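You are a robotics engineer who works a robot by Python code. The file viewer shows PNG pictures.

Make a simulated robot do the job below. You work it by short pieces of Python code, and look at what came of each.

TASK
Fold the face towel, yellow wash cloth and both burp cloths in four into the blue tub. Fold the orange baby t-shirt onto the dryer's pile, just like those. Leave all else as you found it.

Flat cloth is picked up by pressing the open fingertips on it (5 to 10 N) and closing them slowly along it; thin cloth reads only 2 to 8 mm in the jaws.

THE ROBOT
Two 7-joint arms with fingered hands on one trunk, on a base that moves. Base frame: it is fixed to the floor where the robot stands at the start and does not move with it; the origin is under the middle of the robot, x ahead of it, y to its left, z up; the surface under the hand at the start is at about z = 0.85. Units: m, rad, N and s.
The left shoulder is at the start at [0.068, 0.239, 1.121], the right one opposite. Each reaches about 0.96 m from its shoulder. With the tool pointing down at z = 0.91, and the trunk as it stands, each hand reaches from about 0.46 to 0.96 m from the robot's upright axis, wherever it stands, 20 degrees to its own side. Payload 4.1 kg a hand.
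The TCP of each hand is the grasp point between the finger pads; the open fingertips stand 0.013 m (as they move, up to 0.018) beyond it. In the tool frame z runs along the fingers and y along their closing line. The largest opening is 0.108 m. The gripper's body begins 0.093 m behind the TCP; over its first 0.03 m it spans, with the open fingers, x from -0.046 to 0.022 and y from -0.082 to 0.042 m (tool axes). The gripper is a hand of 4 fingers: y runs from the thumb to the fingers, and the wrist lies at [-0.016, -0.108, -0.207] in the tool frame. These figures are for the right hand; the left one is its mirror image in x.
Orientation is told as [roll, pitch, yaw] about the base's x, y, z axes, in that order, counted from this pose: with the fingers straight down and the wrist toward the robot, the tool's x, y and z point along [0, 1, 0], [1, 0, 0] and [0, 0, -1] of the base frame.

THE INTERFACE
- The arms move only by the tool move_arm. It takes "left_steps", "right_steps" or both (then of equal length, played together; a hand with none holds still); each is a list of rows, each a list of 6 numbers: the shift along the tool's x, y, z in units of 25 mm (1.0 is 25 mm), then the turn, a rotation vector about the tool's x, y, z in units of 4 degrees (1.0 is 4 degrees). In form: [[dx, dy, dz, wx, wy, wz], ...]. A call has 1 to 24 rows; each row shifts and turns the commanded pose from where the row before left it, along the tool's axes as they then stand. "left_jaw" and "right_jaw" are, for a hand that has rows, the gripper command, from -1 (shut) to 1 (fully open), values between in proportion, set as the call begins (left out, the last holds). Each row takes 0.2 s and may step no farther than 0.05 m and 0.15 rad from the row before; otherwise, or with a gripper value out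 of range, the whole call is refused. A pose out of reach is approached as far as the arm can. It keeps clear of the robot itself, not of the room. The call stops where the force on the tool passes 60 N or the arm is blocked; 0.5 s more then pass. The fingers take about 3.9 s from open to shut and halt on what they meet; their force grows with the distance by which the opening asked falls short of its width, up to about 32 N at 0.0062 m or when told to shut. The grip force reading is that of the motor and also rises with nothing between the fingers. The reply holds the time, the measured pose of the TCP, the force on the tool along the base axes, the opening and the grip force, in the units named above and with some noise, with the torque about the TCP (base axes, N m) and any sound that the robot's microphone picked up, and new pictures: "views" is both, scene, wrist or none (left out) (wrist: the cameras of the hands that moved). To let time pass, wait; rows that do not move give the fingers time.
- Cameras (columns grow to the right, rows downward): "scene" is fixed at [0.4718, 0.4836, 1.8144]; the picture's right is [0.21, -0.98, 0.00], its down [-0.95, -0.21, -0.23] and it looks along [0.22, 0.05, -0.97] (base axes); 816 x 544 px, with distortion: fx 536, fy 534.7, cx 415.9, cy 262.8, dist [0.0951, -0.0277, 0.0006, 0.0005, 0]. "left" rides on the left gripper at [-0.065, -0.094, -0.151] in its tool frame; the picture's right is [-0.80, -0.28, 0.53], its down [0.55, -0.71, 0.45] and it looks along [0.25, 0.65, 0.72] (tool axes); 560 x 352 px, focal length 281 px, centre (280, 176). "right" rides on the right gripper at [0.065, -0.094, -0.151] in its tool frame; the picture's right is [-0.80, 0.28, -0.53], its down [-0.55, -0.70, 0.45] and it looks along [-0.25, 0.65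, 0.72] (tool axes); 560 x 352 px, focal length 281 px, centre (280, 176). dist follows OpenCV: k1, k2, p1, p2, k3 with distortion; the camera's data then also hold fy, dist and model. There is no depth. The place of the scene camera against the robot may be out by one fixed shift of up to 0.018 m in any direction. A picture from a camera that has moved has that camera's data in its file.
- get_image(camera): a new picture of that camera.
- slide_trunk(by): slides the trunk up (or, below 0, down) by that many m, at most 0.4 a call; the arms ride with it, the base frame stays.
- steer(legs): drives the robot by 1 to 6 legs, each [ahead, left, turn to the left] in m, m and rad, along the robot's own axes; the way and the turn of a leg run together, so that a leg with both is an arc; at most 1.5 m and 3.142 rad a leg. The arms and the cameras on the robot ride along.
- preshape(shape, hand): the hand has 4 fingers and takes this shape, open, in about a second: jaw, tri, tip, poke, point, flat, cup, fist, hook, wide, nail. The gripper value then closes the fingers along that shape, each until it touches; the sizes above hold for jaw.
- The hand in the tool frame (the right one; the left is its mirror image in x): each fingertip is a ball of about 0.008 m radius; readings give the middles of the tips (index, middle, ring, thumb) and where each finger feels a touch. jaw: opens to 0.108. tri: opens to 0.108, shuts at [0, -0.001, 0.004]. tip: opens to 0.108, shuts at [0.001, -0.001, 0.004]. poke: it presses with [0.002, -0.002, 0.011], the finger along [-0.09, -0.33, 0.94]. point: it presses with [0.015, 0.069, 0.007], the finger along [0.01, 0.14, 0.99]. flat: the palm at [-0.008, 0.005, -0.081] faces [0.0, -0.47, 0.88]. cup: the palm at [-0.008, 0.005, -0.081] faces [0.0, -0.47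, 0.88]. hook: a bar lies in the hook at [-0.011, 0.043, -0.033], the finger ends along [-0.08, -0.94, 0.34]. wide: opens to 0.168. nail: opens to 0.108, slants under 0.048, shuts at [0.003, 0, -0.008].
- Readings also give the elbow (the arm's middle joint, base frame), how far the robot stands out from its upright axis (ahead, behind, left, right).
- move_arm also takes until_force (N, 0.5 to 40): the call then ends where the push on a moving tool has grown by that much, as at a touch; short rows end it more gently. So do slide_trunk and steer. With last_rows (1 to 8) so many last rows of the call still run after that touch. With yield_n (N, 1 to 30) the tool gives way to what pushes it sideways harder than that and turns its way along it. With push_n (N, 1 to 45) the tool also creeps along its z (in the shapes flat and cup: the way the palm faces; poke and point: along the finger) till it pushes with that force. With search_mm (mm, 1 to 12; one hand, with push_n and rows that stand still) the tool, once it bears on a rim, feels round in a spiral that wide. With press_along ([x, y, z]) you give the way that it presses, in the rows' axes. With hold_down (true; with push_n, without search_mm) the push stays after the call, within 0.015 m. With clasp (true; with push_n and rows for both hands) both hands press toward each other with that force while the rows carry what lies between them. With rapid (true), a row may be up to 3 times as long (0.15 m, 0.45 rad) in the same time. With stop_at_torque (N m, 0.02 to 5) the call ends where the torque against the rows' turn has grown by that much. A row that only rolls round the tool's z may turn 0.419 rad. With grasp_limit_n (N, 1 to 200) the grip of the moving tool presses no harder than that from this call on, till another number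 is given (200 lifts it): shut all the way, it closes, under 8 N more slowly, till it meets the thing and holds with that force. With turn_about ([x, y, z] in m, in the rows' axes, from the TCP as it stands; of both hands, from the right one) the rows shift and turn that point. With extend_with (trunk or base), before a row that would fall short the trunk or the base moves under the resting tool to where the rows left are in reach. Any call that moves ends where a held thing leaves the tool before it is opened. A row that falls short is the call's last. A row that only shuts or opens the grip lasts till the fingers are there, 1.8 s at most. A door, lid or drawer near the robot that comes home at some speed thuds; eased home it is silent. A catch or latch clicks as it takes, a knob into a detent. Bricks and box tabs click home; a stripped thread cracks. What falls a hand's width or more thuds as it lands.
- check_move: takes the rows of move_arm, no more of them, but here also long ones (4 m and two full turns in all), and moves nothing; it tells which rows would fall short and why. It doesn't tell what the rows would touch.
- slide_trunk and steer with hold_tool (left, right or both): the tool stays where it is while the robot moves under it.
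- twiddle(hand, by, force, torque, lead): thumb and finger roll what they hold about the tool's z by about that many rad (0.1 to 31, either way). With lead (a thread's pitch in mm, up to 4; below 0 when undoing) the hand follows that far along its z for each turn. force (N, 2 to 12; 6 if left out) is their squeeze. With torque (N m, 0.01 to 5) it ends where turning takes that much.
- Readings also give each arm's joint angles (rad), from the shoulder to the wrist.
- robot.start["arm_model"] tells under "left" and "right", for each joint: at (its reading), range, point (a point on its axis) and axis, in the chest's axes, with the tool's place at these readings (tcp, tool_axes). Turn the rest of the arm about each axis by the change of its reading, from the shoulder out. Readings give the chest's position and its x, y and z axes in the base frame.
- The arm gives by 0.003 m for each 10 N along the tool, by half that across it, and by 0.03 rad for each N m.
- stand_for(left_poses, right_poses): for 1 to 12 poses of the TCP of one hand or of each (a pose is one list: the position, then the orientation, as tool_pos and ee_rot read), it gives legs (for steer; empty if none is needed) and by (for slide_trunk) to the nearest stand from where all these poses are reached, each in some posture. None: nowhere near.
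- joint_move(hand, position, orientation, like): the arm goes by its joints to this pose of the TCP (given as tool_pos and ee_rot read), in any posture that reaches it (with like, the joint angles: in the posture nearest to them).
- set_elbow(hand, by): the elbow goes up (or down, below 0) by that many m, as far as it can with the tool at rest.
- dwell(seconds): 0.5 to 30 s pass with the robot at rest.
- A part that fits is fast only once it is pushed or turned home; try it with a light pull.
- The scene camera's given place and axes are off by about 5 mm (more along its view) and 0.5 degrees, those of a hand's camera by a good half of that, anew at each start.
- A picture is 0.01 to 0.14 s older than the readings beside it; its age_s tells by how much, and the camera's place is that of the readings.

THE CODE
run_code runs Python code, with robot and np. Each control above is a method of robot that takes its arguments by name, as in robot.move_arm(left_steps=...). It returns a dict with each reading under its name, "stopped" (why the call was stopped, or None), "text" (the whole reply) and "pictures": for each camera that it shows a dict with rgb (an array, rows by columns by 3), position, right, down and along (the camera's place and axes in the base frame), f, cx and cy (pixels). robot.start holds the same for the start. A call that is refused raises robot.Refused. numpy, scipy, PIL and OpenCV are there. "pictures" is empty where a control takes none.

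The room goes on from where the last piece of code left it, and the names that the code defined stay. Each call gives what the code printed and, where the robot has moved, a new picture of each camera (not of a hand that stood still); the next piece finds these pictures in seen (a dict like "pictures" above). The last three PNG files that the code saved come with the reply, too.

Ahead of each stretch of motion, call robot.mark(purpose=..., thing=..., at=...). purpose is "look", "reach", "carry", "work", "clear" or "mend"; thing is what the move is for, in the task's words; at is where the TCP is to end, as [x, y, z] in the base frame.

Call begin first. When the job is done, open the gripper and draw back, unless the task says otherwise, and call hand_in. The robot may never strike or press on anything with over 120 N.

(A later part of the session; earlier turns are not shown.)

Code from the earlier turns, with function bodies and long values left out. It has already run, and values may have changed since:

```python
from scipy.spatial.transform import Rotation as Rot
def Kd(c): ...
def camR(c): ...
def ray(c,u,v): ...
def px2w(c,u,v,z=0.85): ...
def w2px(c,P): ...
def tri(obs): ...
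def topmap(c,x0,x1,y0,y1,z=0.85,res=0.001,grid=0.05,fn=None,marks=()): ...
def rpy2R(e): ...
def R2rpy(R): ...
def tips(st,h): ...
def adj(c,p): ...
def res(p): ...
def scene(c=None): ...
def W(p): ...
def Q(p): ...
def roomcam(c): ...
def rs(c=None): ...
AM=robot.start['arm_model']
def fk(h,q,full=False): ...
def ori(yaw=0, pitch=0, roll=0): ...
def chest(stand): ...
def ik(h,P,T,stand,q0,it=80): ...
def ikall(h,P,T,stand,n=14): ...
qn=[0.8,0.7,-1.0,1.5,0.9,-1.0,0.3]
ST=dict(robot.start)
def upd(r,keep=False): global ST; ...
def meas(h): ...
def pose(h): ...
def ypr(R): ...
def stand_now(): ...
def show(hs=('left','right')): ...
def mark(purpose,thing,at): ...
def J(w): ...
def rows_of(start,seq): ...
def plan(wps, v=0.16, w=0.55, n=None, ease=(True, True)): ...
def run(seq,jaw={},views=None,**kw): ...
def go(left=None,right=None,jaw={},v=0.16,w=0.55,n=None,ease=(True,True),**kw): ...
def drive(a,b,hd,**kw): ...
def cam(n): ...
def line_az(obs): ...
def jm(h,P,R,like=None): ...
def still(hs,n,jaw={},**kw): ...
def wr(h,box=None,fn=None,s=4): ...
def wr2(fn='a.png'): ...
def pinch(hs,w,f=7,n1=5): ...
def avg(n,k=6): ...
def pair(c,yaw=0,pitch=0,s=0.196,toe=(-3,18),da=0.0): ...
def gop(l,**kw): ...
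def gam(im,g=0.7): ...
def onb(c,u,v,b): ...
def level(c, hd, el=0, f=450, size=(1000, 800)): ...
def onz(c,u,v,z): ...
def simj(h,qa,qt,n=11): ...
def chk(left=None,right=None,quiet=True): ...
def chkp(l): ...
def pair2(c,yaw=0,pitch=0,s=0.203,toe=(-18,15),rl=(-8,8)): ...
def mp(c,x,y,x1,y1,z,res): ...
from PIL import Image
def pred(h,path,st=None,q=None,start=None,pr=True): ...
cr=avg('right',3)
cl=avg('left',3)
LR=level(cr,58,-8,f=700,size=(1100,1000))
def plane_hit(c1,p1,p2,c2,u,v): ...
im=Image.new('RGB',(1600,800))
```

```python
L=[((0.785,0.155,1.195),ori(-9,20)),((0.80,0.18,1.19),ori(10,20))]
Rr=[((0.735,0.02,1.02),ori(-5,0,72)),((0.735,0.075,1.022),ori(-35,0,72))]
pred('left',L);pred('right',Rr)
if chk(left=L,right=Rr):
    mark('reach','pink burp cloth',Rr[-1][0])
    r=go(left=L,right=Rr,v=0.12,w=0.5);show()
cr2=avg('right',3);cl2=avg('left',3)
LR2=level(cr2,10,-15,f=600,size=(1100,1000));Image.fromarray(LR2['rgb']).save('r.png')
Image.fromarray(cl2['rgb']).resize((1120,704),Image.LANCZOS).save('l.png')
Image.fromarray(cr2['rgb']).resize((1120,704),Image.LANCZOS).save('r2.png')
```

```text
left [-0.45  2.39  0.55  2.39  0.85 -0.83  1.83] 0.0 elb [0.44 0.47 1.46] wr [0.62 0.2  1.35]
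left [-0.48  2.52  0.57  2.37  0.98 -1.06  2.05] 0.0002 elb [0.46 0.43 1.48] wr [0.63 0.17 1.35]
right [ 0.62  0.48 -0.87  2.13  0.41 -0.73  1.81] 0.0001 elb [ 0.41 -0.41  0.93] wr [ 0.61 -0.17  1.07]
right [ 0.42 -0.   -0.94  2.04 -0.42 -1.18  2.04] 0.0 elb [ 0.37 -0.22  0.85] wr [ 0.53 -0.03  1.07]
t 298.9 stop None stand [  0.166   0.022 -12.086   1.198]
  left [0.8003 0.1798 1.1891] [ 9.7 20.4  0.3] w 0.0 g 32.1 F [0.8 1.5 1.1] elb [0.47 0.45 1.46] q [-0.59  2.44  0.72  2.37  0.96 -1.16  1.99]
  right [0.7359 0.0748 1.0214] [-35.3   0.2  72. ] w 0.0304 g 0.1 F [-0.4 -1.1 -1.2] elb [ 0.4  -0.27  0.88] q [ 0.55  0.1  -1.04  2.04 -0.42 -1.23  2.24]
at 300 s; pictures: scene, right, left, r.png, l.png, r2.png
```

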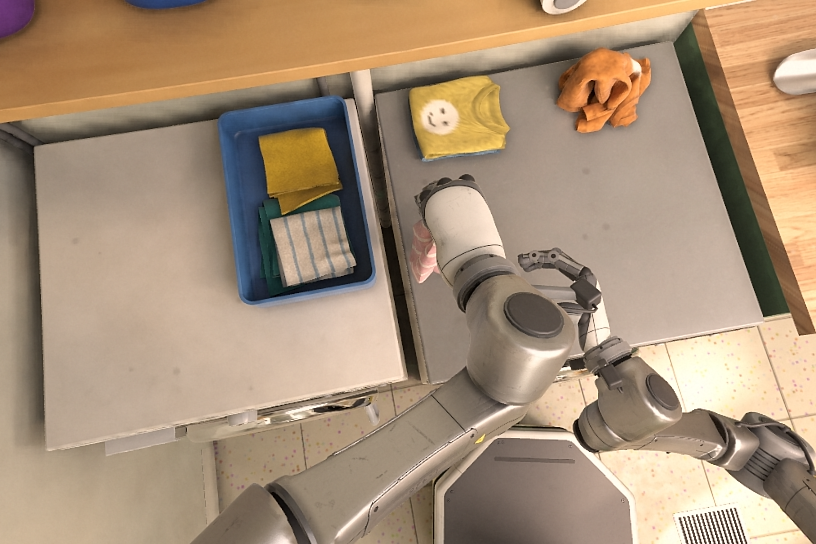

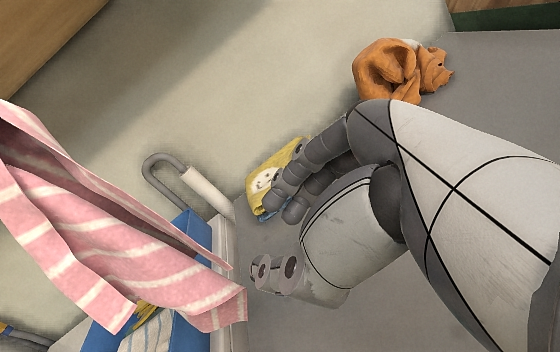

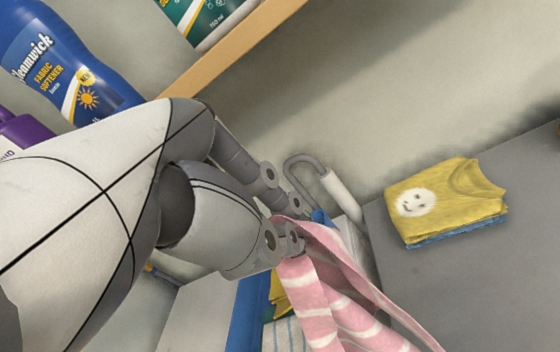

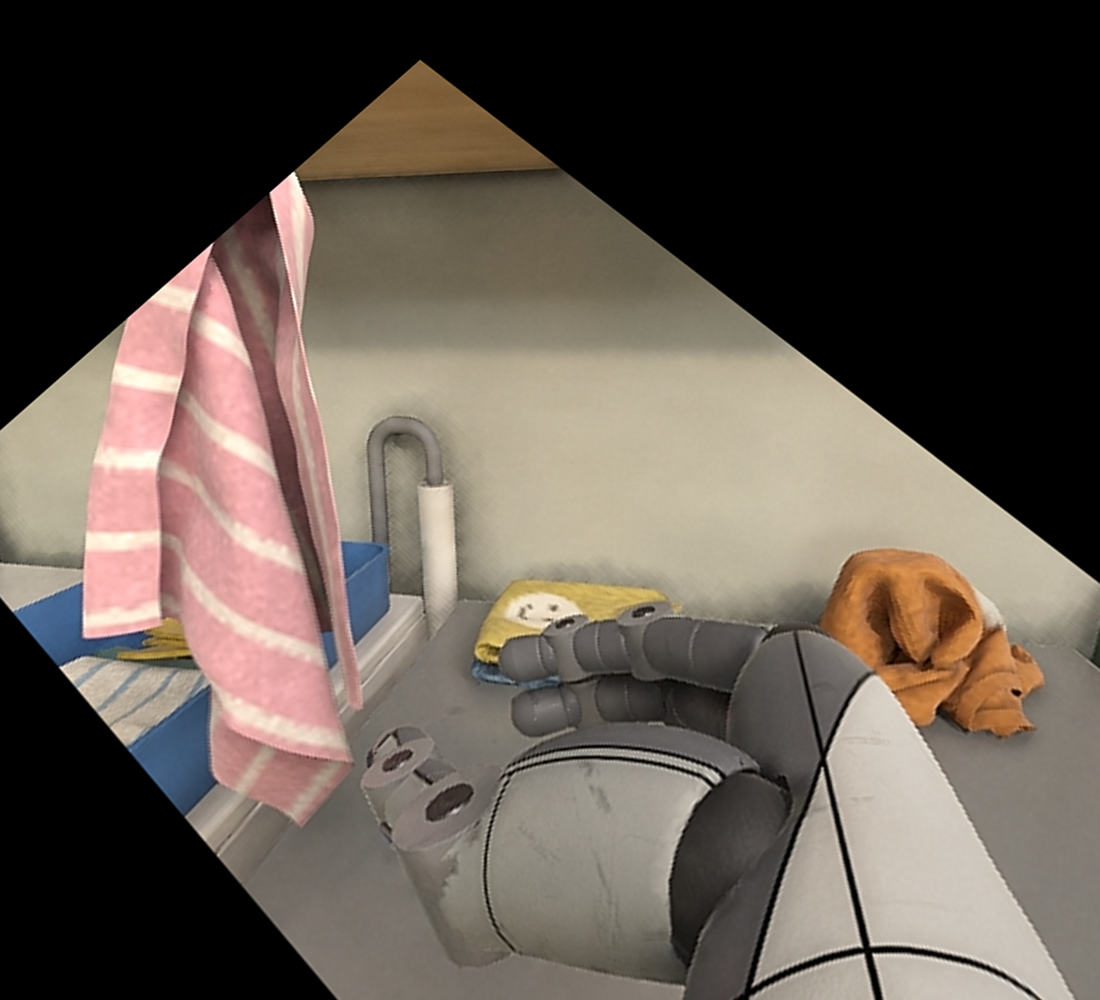

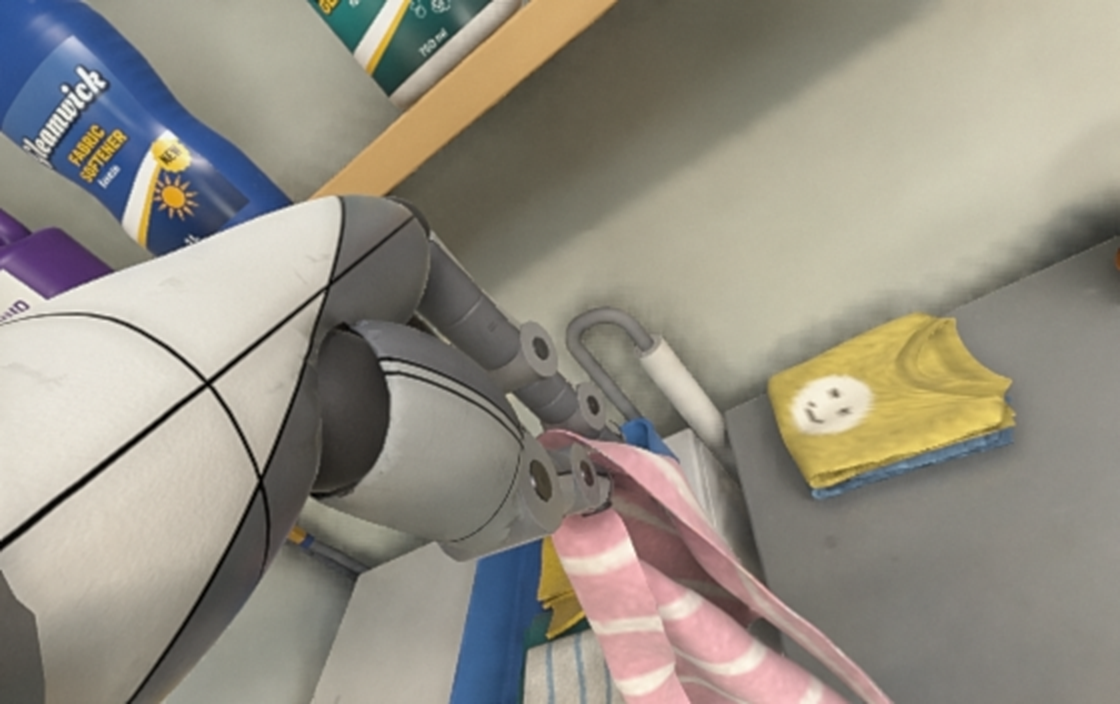

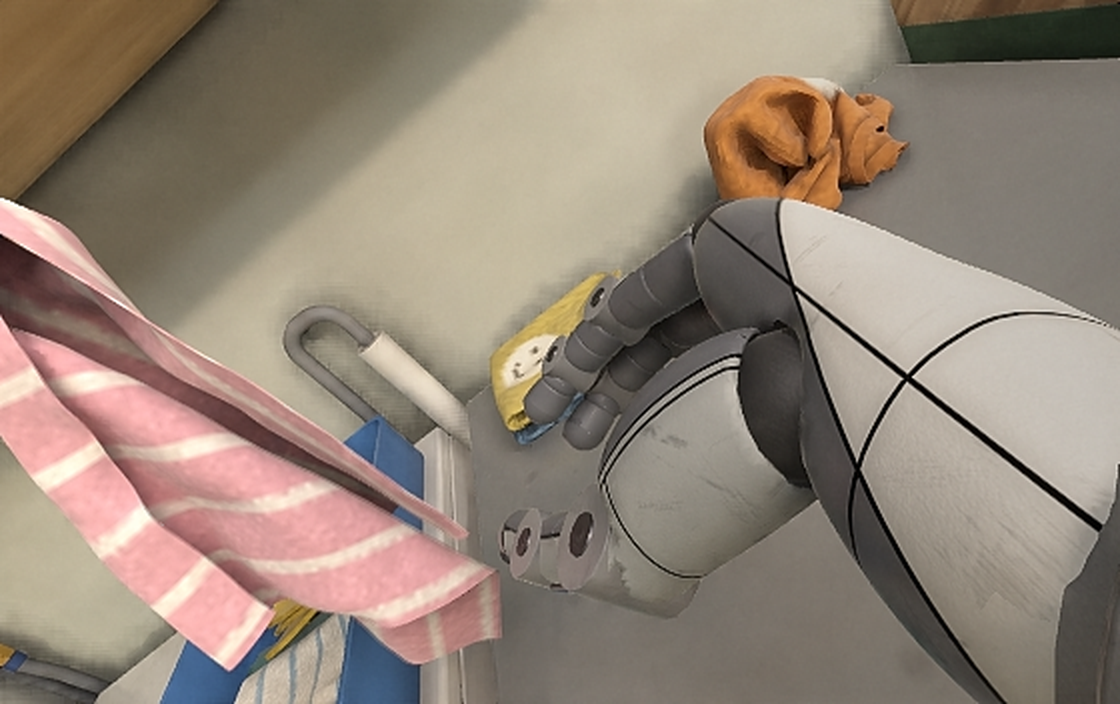

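```python
def moved(c,P0,P1,dyaw):
    G=Rot.from_euler('z',dyaw,degrees=True).as_matrix();d=dict(c)
    d['position']=G@(np.array(c['position'])-P0)+P1
    for k in ('right','down','along'): d[k]=G@np.array(c[k])
    return d
LRm=moved(LR,np.array([0.7697,0.1294,1.1998]),np.array([0.8003,0.1798,1.1891]),37.6)
print(tri([(LRm,153,740),(LR2,361,708)]))
print(plane_hit(cl2,(760/2,610/2),(878/2,700/2),LR2,361,708))
C=tri([(LRm,153,740),(LR2,361,708)])[0]
print('flap dir from camera',np.degrees(np.arctan2(*(C-cr2['position'])[1::-1])))
print('lowest',tri([(LRm,290,862),(LR2,302,826)]),'bulge',tri([(LRm,180,745),(LR2,352,765)]))
print(ST['right_fingertips'],ST['left_fingertips'])
```

```text
(array([0.7763, 0.1359, 0.992 ]), [0.0002717193286649826, 0.0002717193286651008])
[0.7691 0.1318 0.9976]
flap dir from camera 29.745150483464894
lowest (array([0.8007, 0.1865, 0.9066]), [0.0007433643201502941, 0.0007433643201502641]) bulge (array([0.7744, 0.1448, 0.9759]), [0.008773295960210637, 0.008773295960210769])
[[0.0094, 0.0241, 0.0046], [-0.0089, 0.023, 0.0039], [-0.0285, 0.0233, 0.0], [-0.0005, -0.0236, 0.0027]] [[-0.0105, 0.005, 0.005], [0.013, 0.0002, 0.0029], [0.0285, -0.0014, -0.0011], [-0.0023, -0.0052, 0.0024]]
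at 300 s; pictures: none, as the robot has not moved
```

```python
print(tri([(LRm,290,862),(LR2,352,765)]),tri([(LRm,180,760),(LR2,212,710)]))
Rg=ori(-38,0,72);fd=np.array([np.cos(np.radians(38)),np.sin(np.radians(38)),0])
Pg=C+0.016*fd+np.array([0,0,0.016])+0.004*Rg[:,1]
path=[(Pg-0.03*fd+[0,0,0.005],Rg),(Pg,Rg)]
if chk(right=path):
    mark('reach','pink burp cloth',Pg)
    r=go(right=path,jaw={'right':0.026},v=0.08);show(['right'])
wr('right',(130,130,350,350),'a.png')
```

```text
(array([0.815 , 0.1638, 0.9284]), [0.0034325271599269843, 0.003432527159927104]) (array([0.7631, 0.1821, 0.9777]), [0.017630996723658983, 0.01763099672365911])
t 301.8 stop None stand [  0.166   0.022 -12.086   1.198]
  right [0.7924 0.1438 1.0081] [-38.   -0.   72.2] w 0.0277 g 0.2 F [-1.  -0.1 -0.2] elb [ 0.45 -0.22  0.91] q [ 0.71 -0.02 -1.1   1.72 -0.47 -1.18  2.44]
at 302 s; pictures: scene, right, a.png
```

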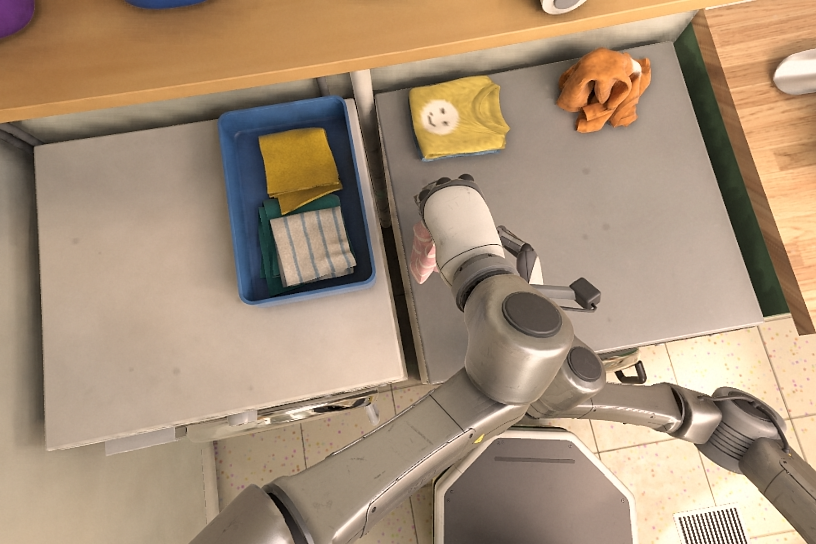

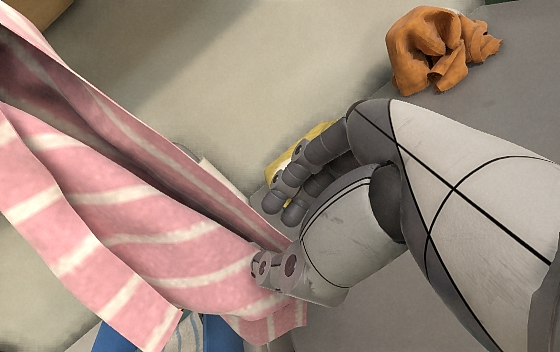

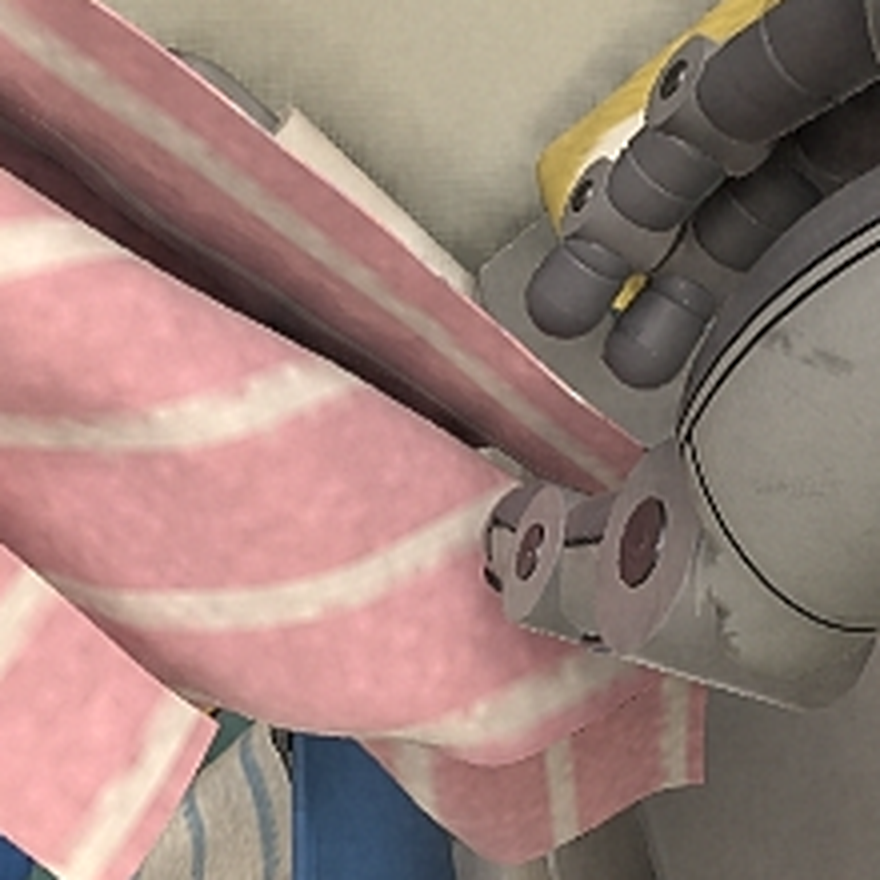

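```python
Pg2=Pg+0.010*Rg[:,1]-0.002*fd
r=go(right=[(Pg2,Rg)],jaw={'right':0},n=4);
r=still(['right'],2);show(['right'])
a=wr('right',(130,130,350,350));a.save('a.png')
Image.fromarray(cam('left')['rgb']).resize((1120,704),Image.LANCZOS).save('l.png')
```

```text
t 304.5 stop None stand [  0.166   0.022 -12.086   1.198]
  right [0.7983 0.1365 1.0079] [-38.    0.1  71.7] w 0.0 g 32.2 F [-1.9  0.5  0.3] elb [ 0.45 -0.23  0.91] q [ 0.71 -0.   -1.08  1.72 -0.45 -1.18  2.43]
at 305 s; pictures: scene, right, a.png, l.png
```

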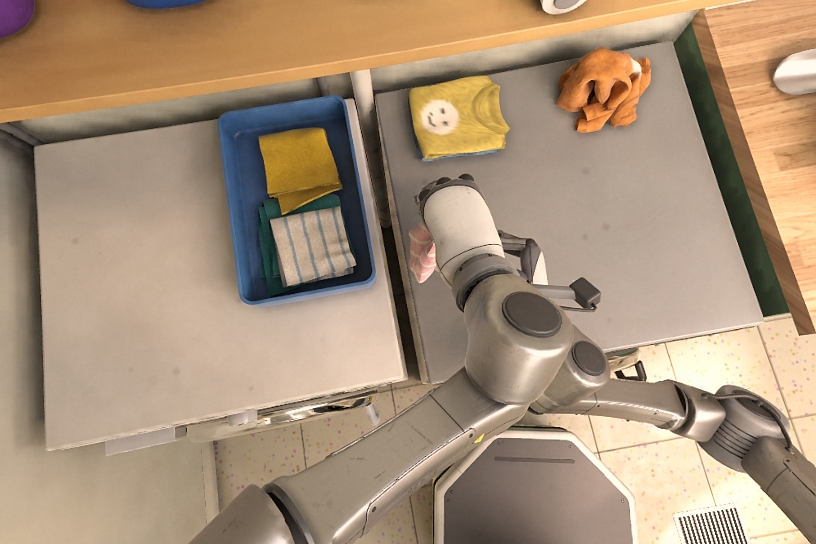

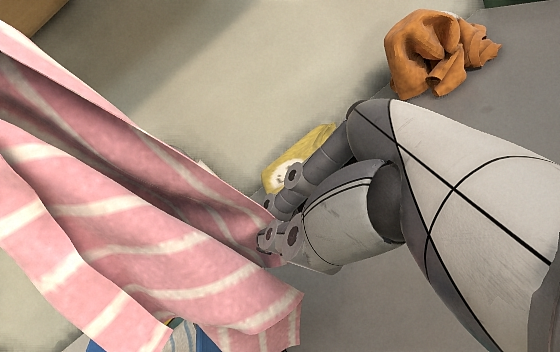

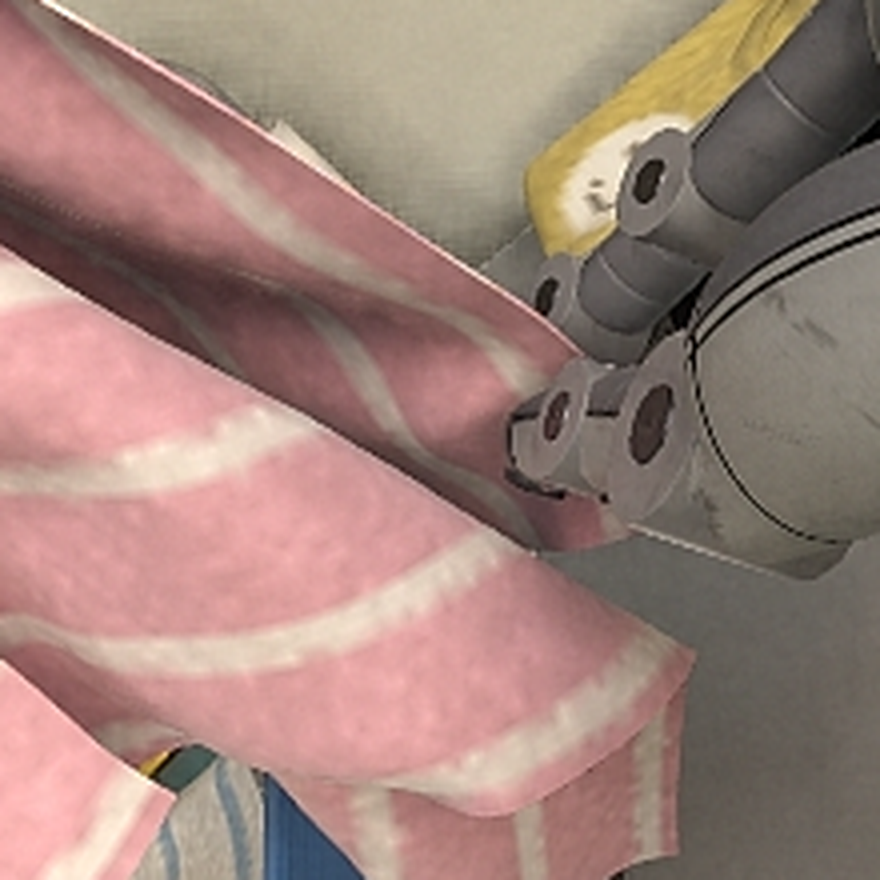

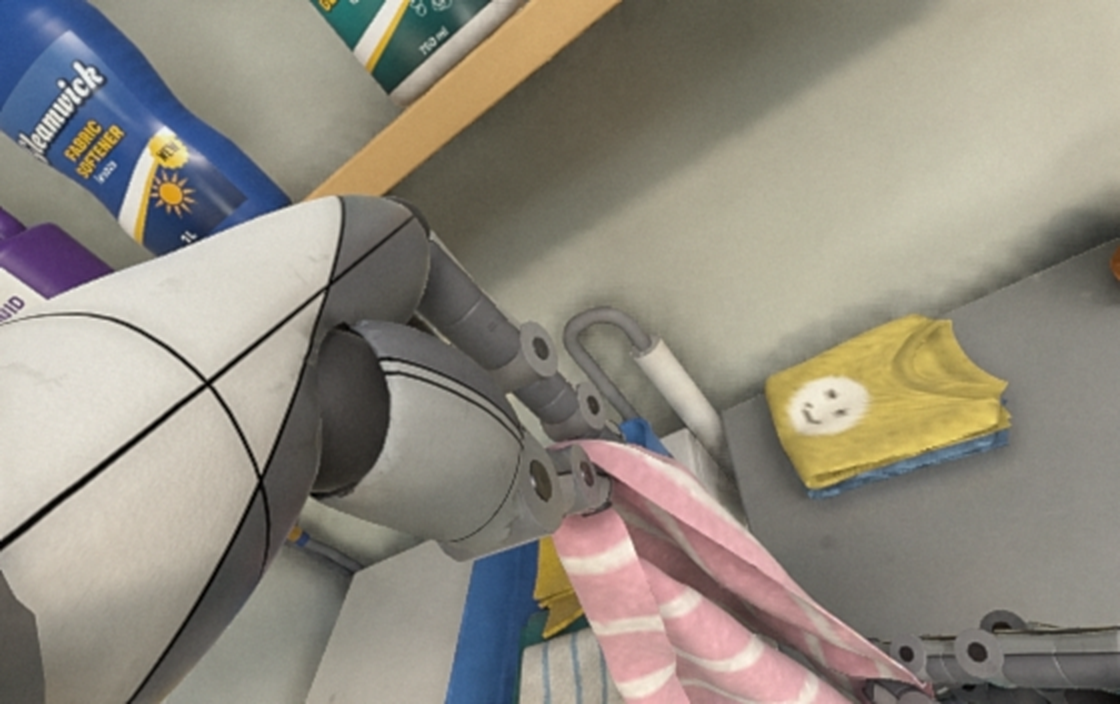

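```python
Rr=[((0.79,0.07,1.04),ori(-18,0,58)),((0.785,0.01,1.10),ori(5,3,34)),((0.78,-0.02,1.16),ori(20,6,14)),((0.775,-0.02,1.21),ori(25,10,8))]
L=[((0.795,0.18,1.175),ori(-6,15,-3)),((0.785,0.175,1.145),ori(-20,8,-12)),((0.775,0.145,1.10),ori(-25,2,-32)),((0.765,0.085,1.065),ori(-22,0,-55))]
pred('left',L);pred('right',Rr)
print([round(float(np.linalg.norm(np.subtract(a[0],b[0]))),3) for a,b in zip(L,Rr)])
if chk(left=L,right=Rr):
    mark('work','pink burp cloth',Rr[-1][0])
    r=go(left=L,right=Rr,v=0.14,w=0.6);show()
wr2()
```

```text
left [-0.61  2.29  0.7   2.34  0.97 -0.86  1.69] 0.0001 elb [0.45 0.5  1.43] wr [0.64 0.22 1.35]
left [-0.63  2.23  0.66  2.27  1.29 -0.51  1.26] 0.0001 elb [0.45 0.52 1.41] wr [0.68 0.28 1.33]
left [-0.93  2.26  0.89  2.12  2.04 -0.31  0.66] 0.0001 elb [0.48 0.51 1.39] wr [0.72 0.3  1.26]
left [-1.1   2.32  1.2   2.02  2.81 -0.19  0.03] 0.1311 elb [0.5  0.49 1.38] wr [0.72 0.27 1.26]
right [ 0.89  0.33 -1.    2.    0.21 -1.15  2.06] 0.0 elb [ 0.5  -0.34  0.98] wr [ 0.63 -0.07  1.14]
right [ 1.25  0.62 -0.99  2.02  0.91 -1.13  1.54] 0.0001 elb [ 0.54 -0.42  1.14] wr [ 0.68 -0.13  1.26]
right [ 1.48  0.69 -1.01  1.99  1.16 -1.22  1.16] 0.0 elb [ 0.54 -0.42  1.24] wr [ 0.68 -0.13  1.34]
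right [ 1.57  0.71 -0.99  1.99  1.19 -1.24  1.06] 0.0001 elb [ 0.54 -0.42  1.27] wr [ 0.67 -0.12  1.39]
[0.174, 0.171, 0.176, 0.179]
left hand would fall short: row 4 (row 4: joint 1, 5 at its end (1 is at the shoulder); short by 0.015 m and 0.087 rad; another posture of the arm reaches the last pose; with extend_with the robot looks for a place from which the rows are in reach)
left fingertips at the last pose, as now bent (base frame): [[0.678, 0.365, 1.071], [0.672, 0.38, 1.053], [0.67, 0.392, 1.043], [0.667, 0.372, 1.065]]
right fingertips at the last pose, as now bent (base frame): [[0.717, 0.29, 1.207], [0.731, 0.276, 1.204], [0.744, 0.263, 1.205], [0.718, 0.279, 1.206]]
at 305 s; pictures: scene, a.png
```

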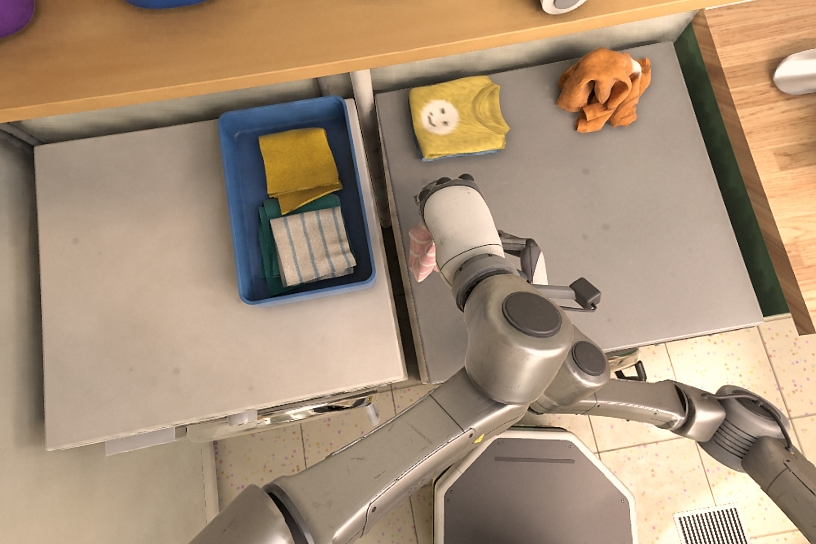

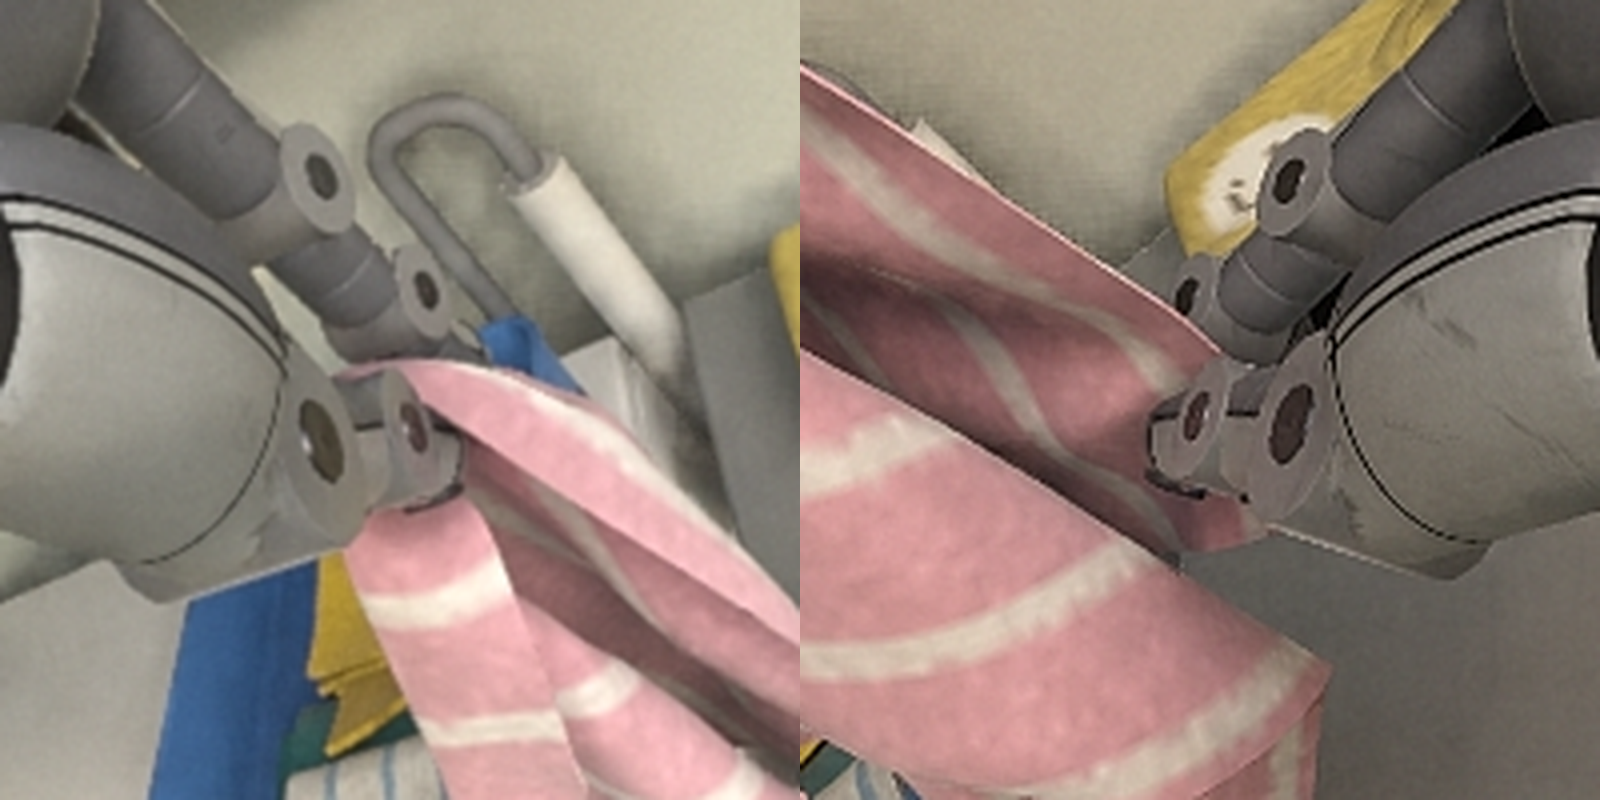

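```python
for L in ([((0.795,0.18,1.175),ori(5,15,-12)),((0.785,0.175,1.145),ori(0,10,-30)),((0.775,0.145,1.10),ori(-3,5,-48)),((0.765,0.085,1.065),ori(-8,0,-62))],
          [((0.795,0.18,1.175),ori(-12,15,0)),((0.785,0.175,1.145),ori(-35,5,-5)),((0.775,0.145,1.10),ori(-45,0,-15)),((0.765,0.085,1.065),ori(-40,0,-35))],
          [((0.795,0.18,1.175),ori(-10,22,0)),((0.785,0.175,1.145),ori(-30,28,-5)),((0.775,0.145,1.10),ori(-40,28,-25)),((0.765,0.085,1.065),ori(-35,10,-55))]):
    pred('left',L);print(chk(left=L));print()
st=stand_now()
for P,R in (((0.775,0.145,1.10),ori(-25,2,-32)),((0.765,0.085,1.065),ori(-22,0,-55)),((0.785,0.175,1.145),ori(-20,8,-12))):
    for q,e in ikall('left',P,R,st): print(np.round(q,2),np.round(e,2))
    print()
```

```text
left [-0.64  2.27  0.72  2.36  0.92 -0.91  1.92] 0.0 elb [0.45 0.51 1.42] wr [0.63 0.22 1.34]
left [-0.79  2.1   0.71  2.33  0.78 -0.52  1.97] 0.0001 elb [0.43 0.55 1.37] wr [0.65 0.29 1.29]
left [-1.1   2.11  0.89  2.12 -0.25 -0.09  2.95] 0.0875 elb [0.45 0.55 1.35] wr [0.66 0.3  1.27]
left [-1.1   2.16  1.17  2.2  -0.71 -0.26  2.95] 0.3754 elb [0.46 0.54 1.36] wr [0.6  0.23 1.32]
left hand would fall short: row 3, 4 (row 3: joint 1 at its end (1 is at the shoulder); short by 0.006 m and 0.035 rad; another posture of the arm reaches the last pose; with extend_with the robot looks for a place from which the rows are in reach)
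left fingertips at the last pose, as now bent (base frame): [[0.68, 0.367, 1.072], [0.671, 0.379, 1.052], [0.667, 0.388, 1.041], [0.668, 0.37, 1.065]]
False

left [-0.6   2.28  0.69  2.34  0.98 -0.81  1.58] 0.0001 elb [0.45 0.5  1.42] wr [0.64 0.23 1.35]
left [-0.6   2.3   0.68  2.19  1.69 -0.49  0.7 ] 0.0001 elb [0.45 0.5  1.43] wr [0.7  0.28 1.34]
left [-0.91  2.36  0.96  2.02  2.22 -0.54  0.17] 0.0 elb [0.5  0.48 1.41] wr [0.75 0.27 1.3 ]
left [-1.1   2.47  1.04  1.88  2.74 -0.44 -0.08] 0.0002 elb [0.54 0.45 1.39] wr [0.77 0.26 1.23]
True

left [-0.64  2.25  0.67  2.39  0.71 -0.87  1.77] 0.0 elb [0.45 0.51 1.41] wr [0.62 0.23 1.33]
left [-0.87  2.07  0.69  2.29  0.23 -0.36  1.79] 0.0002 elb [0.43 0.56 1.36] wr [0.64 0.3  1.28]
left [-1.09  2.17  0.81  2.2   1.38  0.19  0.73] 0.0002 elb [0.46 0.54 1.36] wr [0.7  0.34 1.21]
left [-1.1   2.52  0.53  1.97  1.11  0.69  1.52] 0.0064 elb [0.55 0.45 1.38] wr [0.77 0.31 1.15]
left hand would fall short: row 3, 4 (row 3: joint 1 at its end (1 is at the shoulder); short by 0.033 m and 0.279 rad; another posture of the arm reaches the last pose; with extend_with the robot looks for a place from which the rows are in reach)
left fingertips at the last pose, as now bent (base frame): [[0.675, 0.364, 1.072], [0.675, 0.38, 1.053], [0.678, 0.391, 1.043], [0.667, 0.373, 1.064]]
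False

[ 1.58  1.66 -1.58  2.27  1.65 -0.48  0.92] [0.49 0.55 1.33]
[ 1.36  1.65 -1.33  2.27  1.64 -0.55  0.93] [0.49 0.56 1.31]
[ 1.16  1.63 -1.08  2.26  1.62 -0.61  0.93] [0.49 0.56 1.29]
[ 0.97  1.59 -0.85  2.26  1.6  -0.69  0.94] [0.5  0.56 1.26]
[ 0.8   1.52 -0.61  2.25  1.57 -0.8   0.94] [0.5  0.57 1.23]
[ 0.66  1.41 -0.4   2.24  1.53 -0.94  0.94] [0.51 0.56 1.18]
[ 0.58  1.27 -0.24  2.24  1.49 -1.11  0.93] [0.52 0.55 1.13]
[ 0.55  1.13 -0.12  2.24  1.44 -1.27  0.91] [0.53 0.52 1.08]
[ 0.54  1.   -0.03  2.23  1.4  -1.41  0.89] [0.54 0.5  1.05]
[ 0.55  0.89  0.04  2.23  1.36 -1.54  0.87] [0.55 0.47 1.02]
[ 0.56  0.8   0.09  2.23  1.32 -1.64  0.85] [0.55 0.45 1.  ]
[ 0.57  0.73  0.14  2.23  1.29 -1.72  0.83] [0.56 0.42 0.99]
[ 0.59  0.66  0.18  2.23  1.26 -1.79  0.81] [0.56 0.4  0.97]
[ 0.6   0.6   0.21  2.23  1.23 -1.86  0.79] [0.57 0.38 0.97]

[ 1.58  1.54 -1.75  2.23  2.11 -0.1   0.7 ] [0.53 0.53 1.32]
[ 1.35  1.55 -1.51  2.25  1.79 -0.15  0.97] [0.53 0.54 1.29]
[ 1.05  1.52 -1.16  2.25  1.67 -0.27  1.05] [0.52 0.55 1.25]
[ 0.82  1.47 -0.87  2.24  1.61 -0.39  1.07] [0.52 0.56 1.21]
[ 0.63  1.37 -0.61  2.23  1.56 -0.54  1.08] [0.51 0.56 1.16]
[ 0.51  1.23 -0.4   2.23  1.52 -0.72  1.07] [0.51 0.55 1.1 ]
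[ 0.44  1.08 -0.24  2.22  1.47 -0.9   1.05] [0.51 0.52 1.05]
[ 0.41  0.93 -0.12  2.22  1.42 -1.07  1.03] [0.51 0.49 1.  ]
[ 0.41  0.8  -0.03  2.22  1.38 -1.22  1.  ] [0.51 0.46 0.97]
[ 0.41  0.68  0.05  2.22  1.35 -1.35  0.98] [0.51 0.43 0.94]
[ 0.42  0.58  0.11  2.22  1.31 -1.46  0.95] [0.52 0.4  0.92]
[ 0.44  0.49  0.17  2.22  1.28 -1.56  0.93] [0.52 0.37 0.91]
[ 0.46  0.42  0.22  2.22  1.24 -1.65  0.9 ] [0.52 0.34 0.9 ]
[ 0.48  0.34  0.27  2.21  1.21 -1.74  0.88] [0.53 0.31 0.9 ]

[ 1.65  1.7  -1.52  2.38  1.22 -0.79  1.2 ] [0.48 0.55 1.34]
[ 1.44  1.69 -1.28  2.38  1.24 -0.84  1.18] [0.48 0.56 1.32]
[ 1.25  1.66 -1.05  2.37  1.25 -0.9   1.16] [0.49 0.56 1.3 ]
[ 1.08  1.62 -0.83  2.37  1.26 -0.97  1.14] [0.49 0.56 1.28]
[ 0.92  1.56 -0.63  2.36  1.26 -1.06  1.11] [0.5  0.56 1.25]
[ 0.8   1.45 -0.44  2.35  1.25 -1.19  1.07] [0.52 0.56 1.21]
[ 0.72  1.33 -0.28  2.35  1.23 -1.34  1.02] [0.53 0.54 1.17]
[ 0.69  1.19 -0.17  2.34  1.2  -1.48  0.98] [0.55 0.52 1.13]
[ 0.68  1.08 -0.1   2.34  1.17 -1.61  0.93] [0.56 0.5  1.1 ]
[ 0.68  0.98 -0.04  2.34  1.14 -1.71  0.9 ] [0.57 0.48 1.07]
[ 0.69  0.9   0.    2.34  1.11 -1.79  0.86] [0.58 0.46 1.05]
[ 0.7   0.84  0.04  2.33  1.08 -1.86  0.83] [0.59 0.44 1.04]
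[ 0.7   0.79  0.06  2.33  1.05 -1.91  0.8 ] [0.59 0.42 1.03]
[ 0.71  0.74  0.08  2.33  1.03 -1.95  0.78] [0.6  0.41 1.02]
at 305 s; pictures: scene
```

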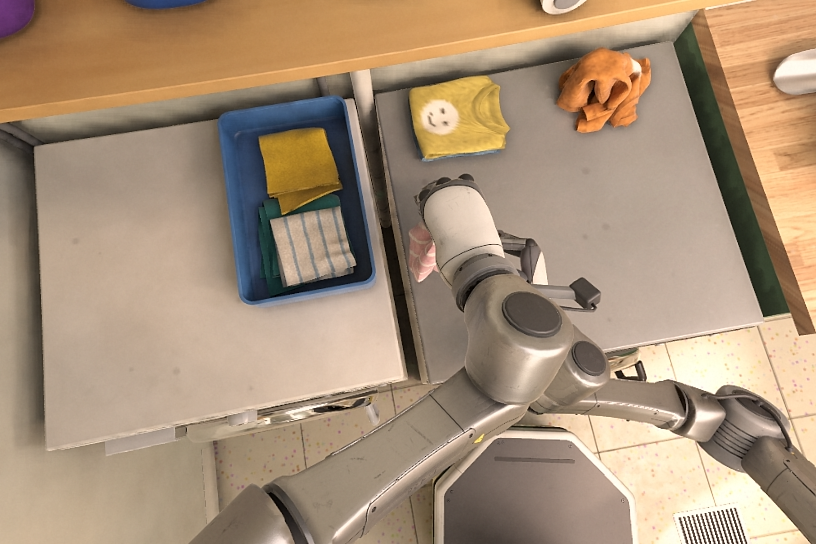

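```python
Rr=[((0.79,0.07,1.045),ori(-18,0,58)),((0.785,0.015,1.115),ori(5,3,34)),((0.775,-0.005,1.19),ori(22,8,10))]
L=[((0.795,0.18,1.175),ori(-10,15,-2)),((0.785,0.175,1.145),ori(-25,8,-8)),((0.775,0.14,1.10),ori(-32,3,-18))]
q=pred('left',L);pred('right',Rr)
print([round(float(np.linalg.norm(np.subtract(a[0],b[0]))),3) for a,b in zip(L,Rr)])
if chk(left=L,right=Rr):
    mark('work','pink burp cloth',Rr[-1][0])
    r=go(left=L,right=Rr,v=0.14,w=0.6);show()
    Image.fromarray(cam('right')['rgb']).resize((1120,704),Image.LANCZOS).save('r.png')
    Image.fromarray(cam('left')['rgb']).resize((1120,704),Image.LANCZOS).save('l.png')
```

```text
left [-0.6   2.27  0.69  2.34  0.97 -0.81  1.61] 0.0001 elb [0.45 0.5  1.42] wr [0.64 0.23 1.35]
left [-0.61  2.25  0.65  2.26  1.34 -0.51  1.14] 0.0001 elb [0.45 0.51 1.41] wr [0.68 0.27 1.33]
left [-0.78  2.35  0.74  2.17  1.79 -0.33  0.76] 0.0001 elb [0.48 0.48 1.42] wr [0.72 0.27 1.29]
right [ 0.9   0.33 -0.99  2.01  0.22 -1.16  2.05] 0.0 elb [ 0.5  -0.34  0.98] wr [ 0.63 -0.07  1.14]
right [ 1.27  0.6  -0.97  2.02  0.93 -1.16  1.54] 0.0001 elb [ 0.54 -0.41  1.15] wr [ 0.68 -0.12  1.27]
right [ 1.55  0.66 -1.    1.98  1.15 -1.27  1.14] 0.0 elb [ 0.55 -0.4   1.26] wr [ 0.67 -0.1   1.37]
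[0.17, 0.163, 0.171]
t 308.7 stop None stand [  0.166   0.022 -12.086   1.198]
  left [0.775  0.1405 1.1003] [-31.8   2.8 -17.9] w 0.0 g 31.8 F [0.8 1.9 0.7] elb [0.48 0.48 1.42] q [-0.75  2.34  0.71  2.17  1.79 -0.33  0.75]
  right [ 0.7748 -0.0058  1.1896] [22.1  8.1 10.3] w 0.0 g 32.3 F [ 0.6 -0.5 -1.2] elb [ 0.54 -0.41  1.26] q [ 1.55  0.66 -1.01  1.99  1.15 -1.26  1.15]
at 309 s; pictures: scene, right, left, r.png, l.png
```

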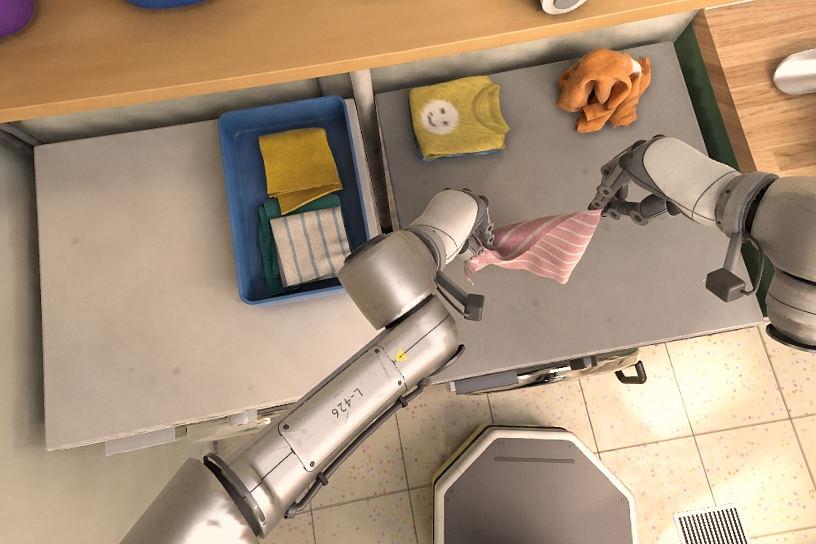

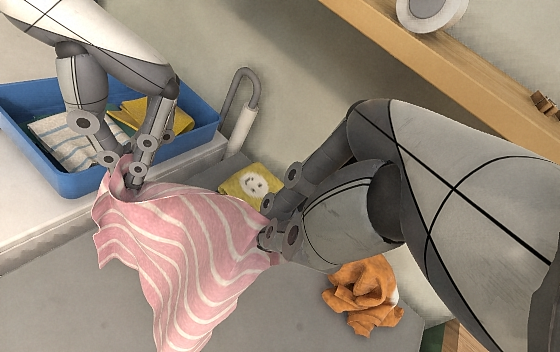

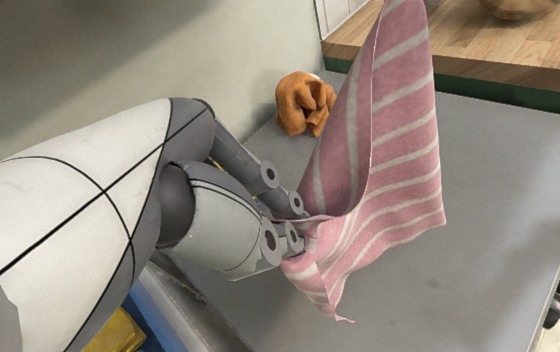

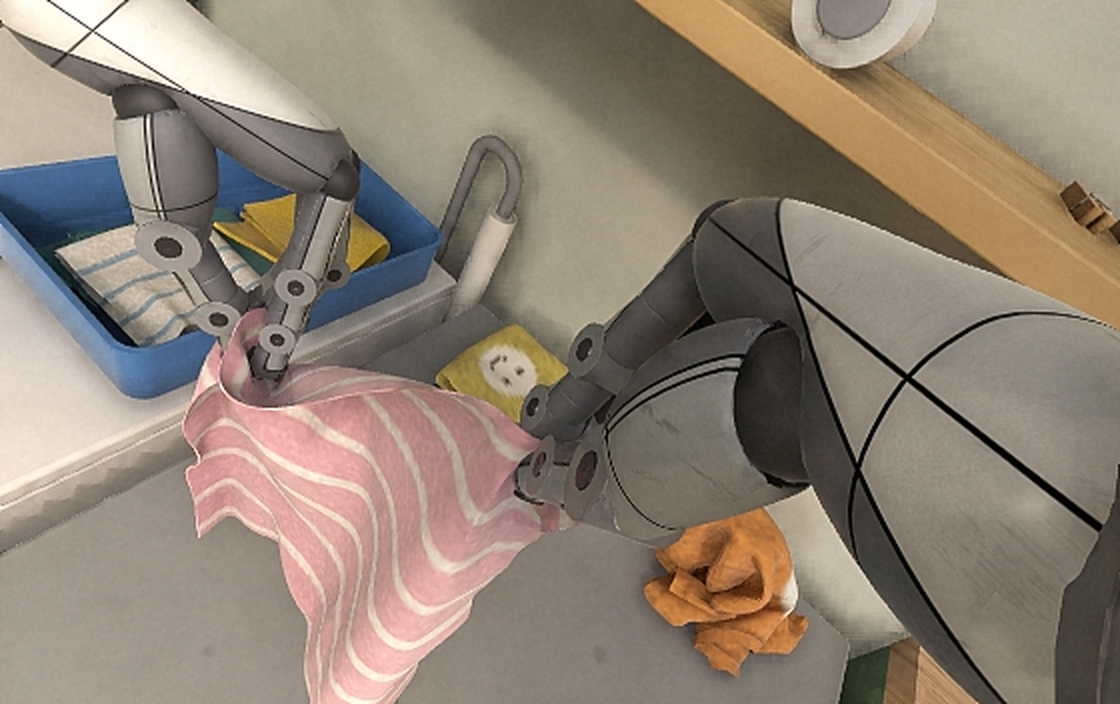

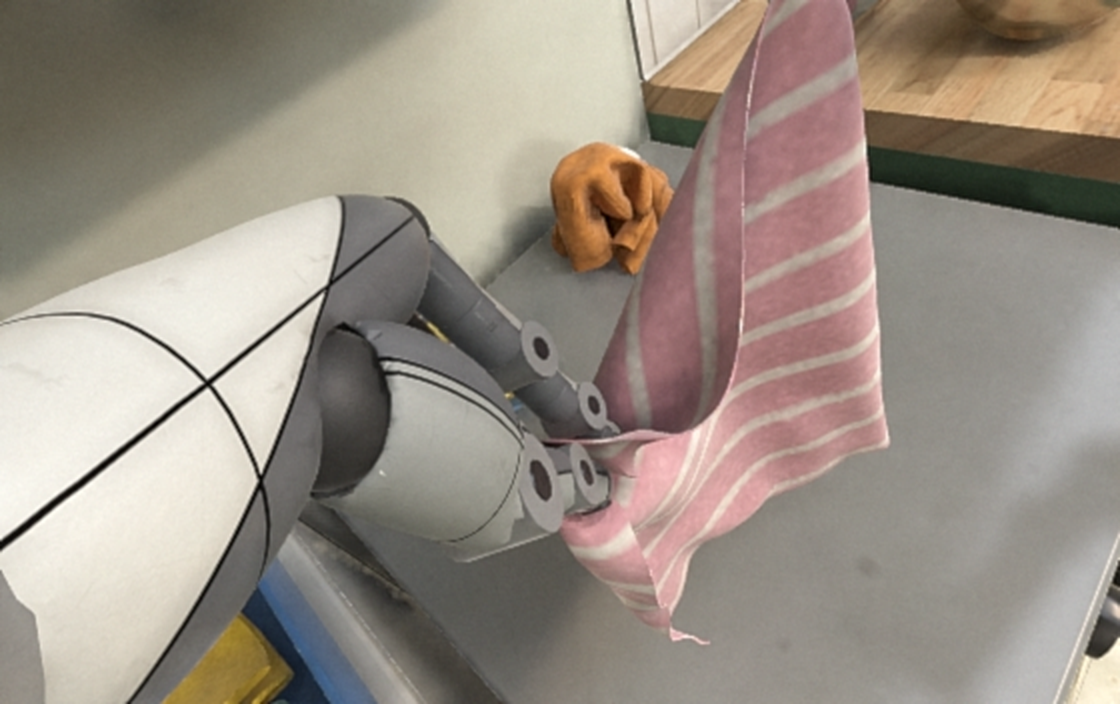

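```python
L=[((0.775,0.165,1.125),ori(-30,3,-20))];Rr=[((0.775,-0.02,1.215),ori(22,8,8))]
if chk(left=L,right=Rr):
    mark('clear','pink burp cloth',L[-1][0])
    r=still(['left'],1,jaw={'left':0.03})
    r=go(left=L,right=Rr,v=0.1);show()
Pt=np.array([0.755,0.15,1.02]);Rt=ori(-20,0,-66)
qt,e,pts=ik('left',Pt,Rt,stand_now(),[0.55,1.0,-0.45,2.1,1.5,-0.6,1.0]);print(np.round(qt,2),e,pts[3])
simj('left',ST['left_joint angles'],qt)
```

```text
t 313.1 stop None stand [  0.166   0.022 -12.086   1.198]
  left [0.7749 0.1642 1.1249] [-30.    2.9 -19.8] w 0.0312 g 0.0 F [ 1.5  0.4 -0.7] elb [0.46 0.51 1.41] q [-0.73  2.25  0.78  2.14  1.94 -0.45  0.62]
  right [ 0.7744 -0.0208  1.2153] [22.   8.   7.7] w 0.0 g 31.7 F [-1.6 -1.   1.1] elb [ 0.54 -0.41  1.29] q [ 1.61  0.7  -1.    1.98  1.21 -1.29  1.12]
[ 0.2   1.24 -0.2   2.14  1.9  -0.61  0.68] 5.9011627501164346e-05 [0.443  0.5737 1.0768]
[0.78 0.17 1.13] wr [0.71 0.3  1.31] el [0.46 0.51 1.41]
[0.78 0.21 1.13] wr [0.71 0.35 1.31] el [0.43 0.54 1.39]
[0.78 0.24 1.13] wr [0.7  0.38 1.3 ] el [0.41 0.56 1.37]
[0.78 0.27 1.13] wr [0.69 0.42 1.29] el [0.4  0.58 1.34]
[0.78 0.28 1.12] wr [0.69 0.44 1.26] el [0.39 0.6  1.3 ]
[0.78 0.29 1.1 ] wr [0.69 0.46 1.24] el [0.38 0.61 1.27]
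[0.78 0.28 1.08] wr [0.69 0.46 1.21] el [0.38 0.61 1.23]
[0.77 0.26 1.06] wr [0.69 0.45 1.17] el [0.39 0.61 1.19]
[0.77 0.24 1.04] wr [0.7  0.44 1.14] el [0.4  0.61 1.15]
[0.76 0.2  1.03] wr [0.71 0.41 1.11] el [0.42 0.59 1.11]
[0.75 0.15 1.02] wr [0.72 0.37 1.09] el [0.44 0.57 1.08]
at 313 s; pictures: scene, right, left
```

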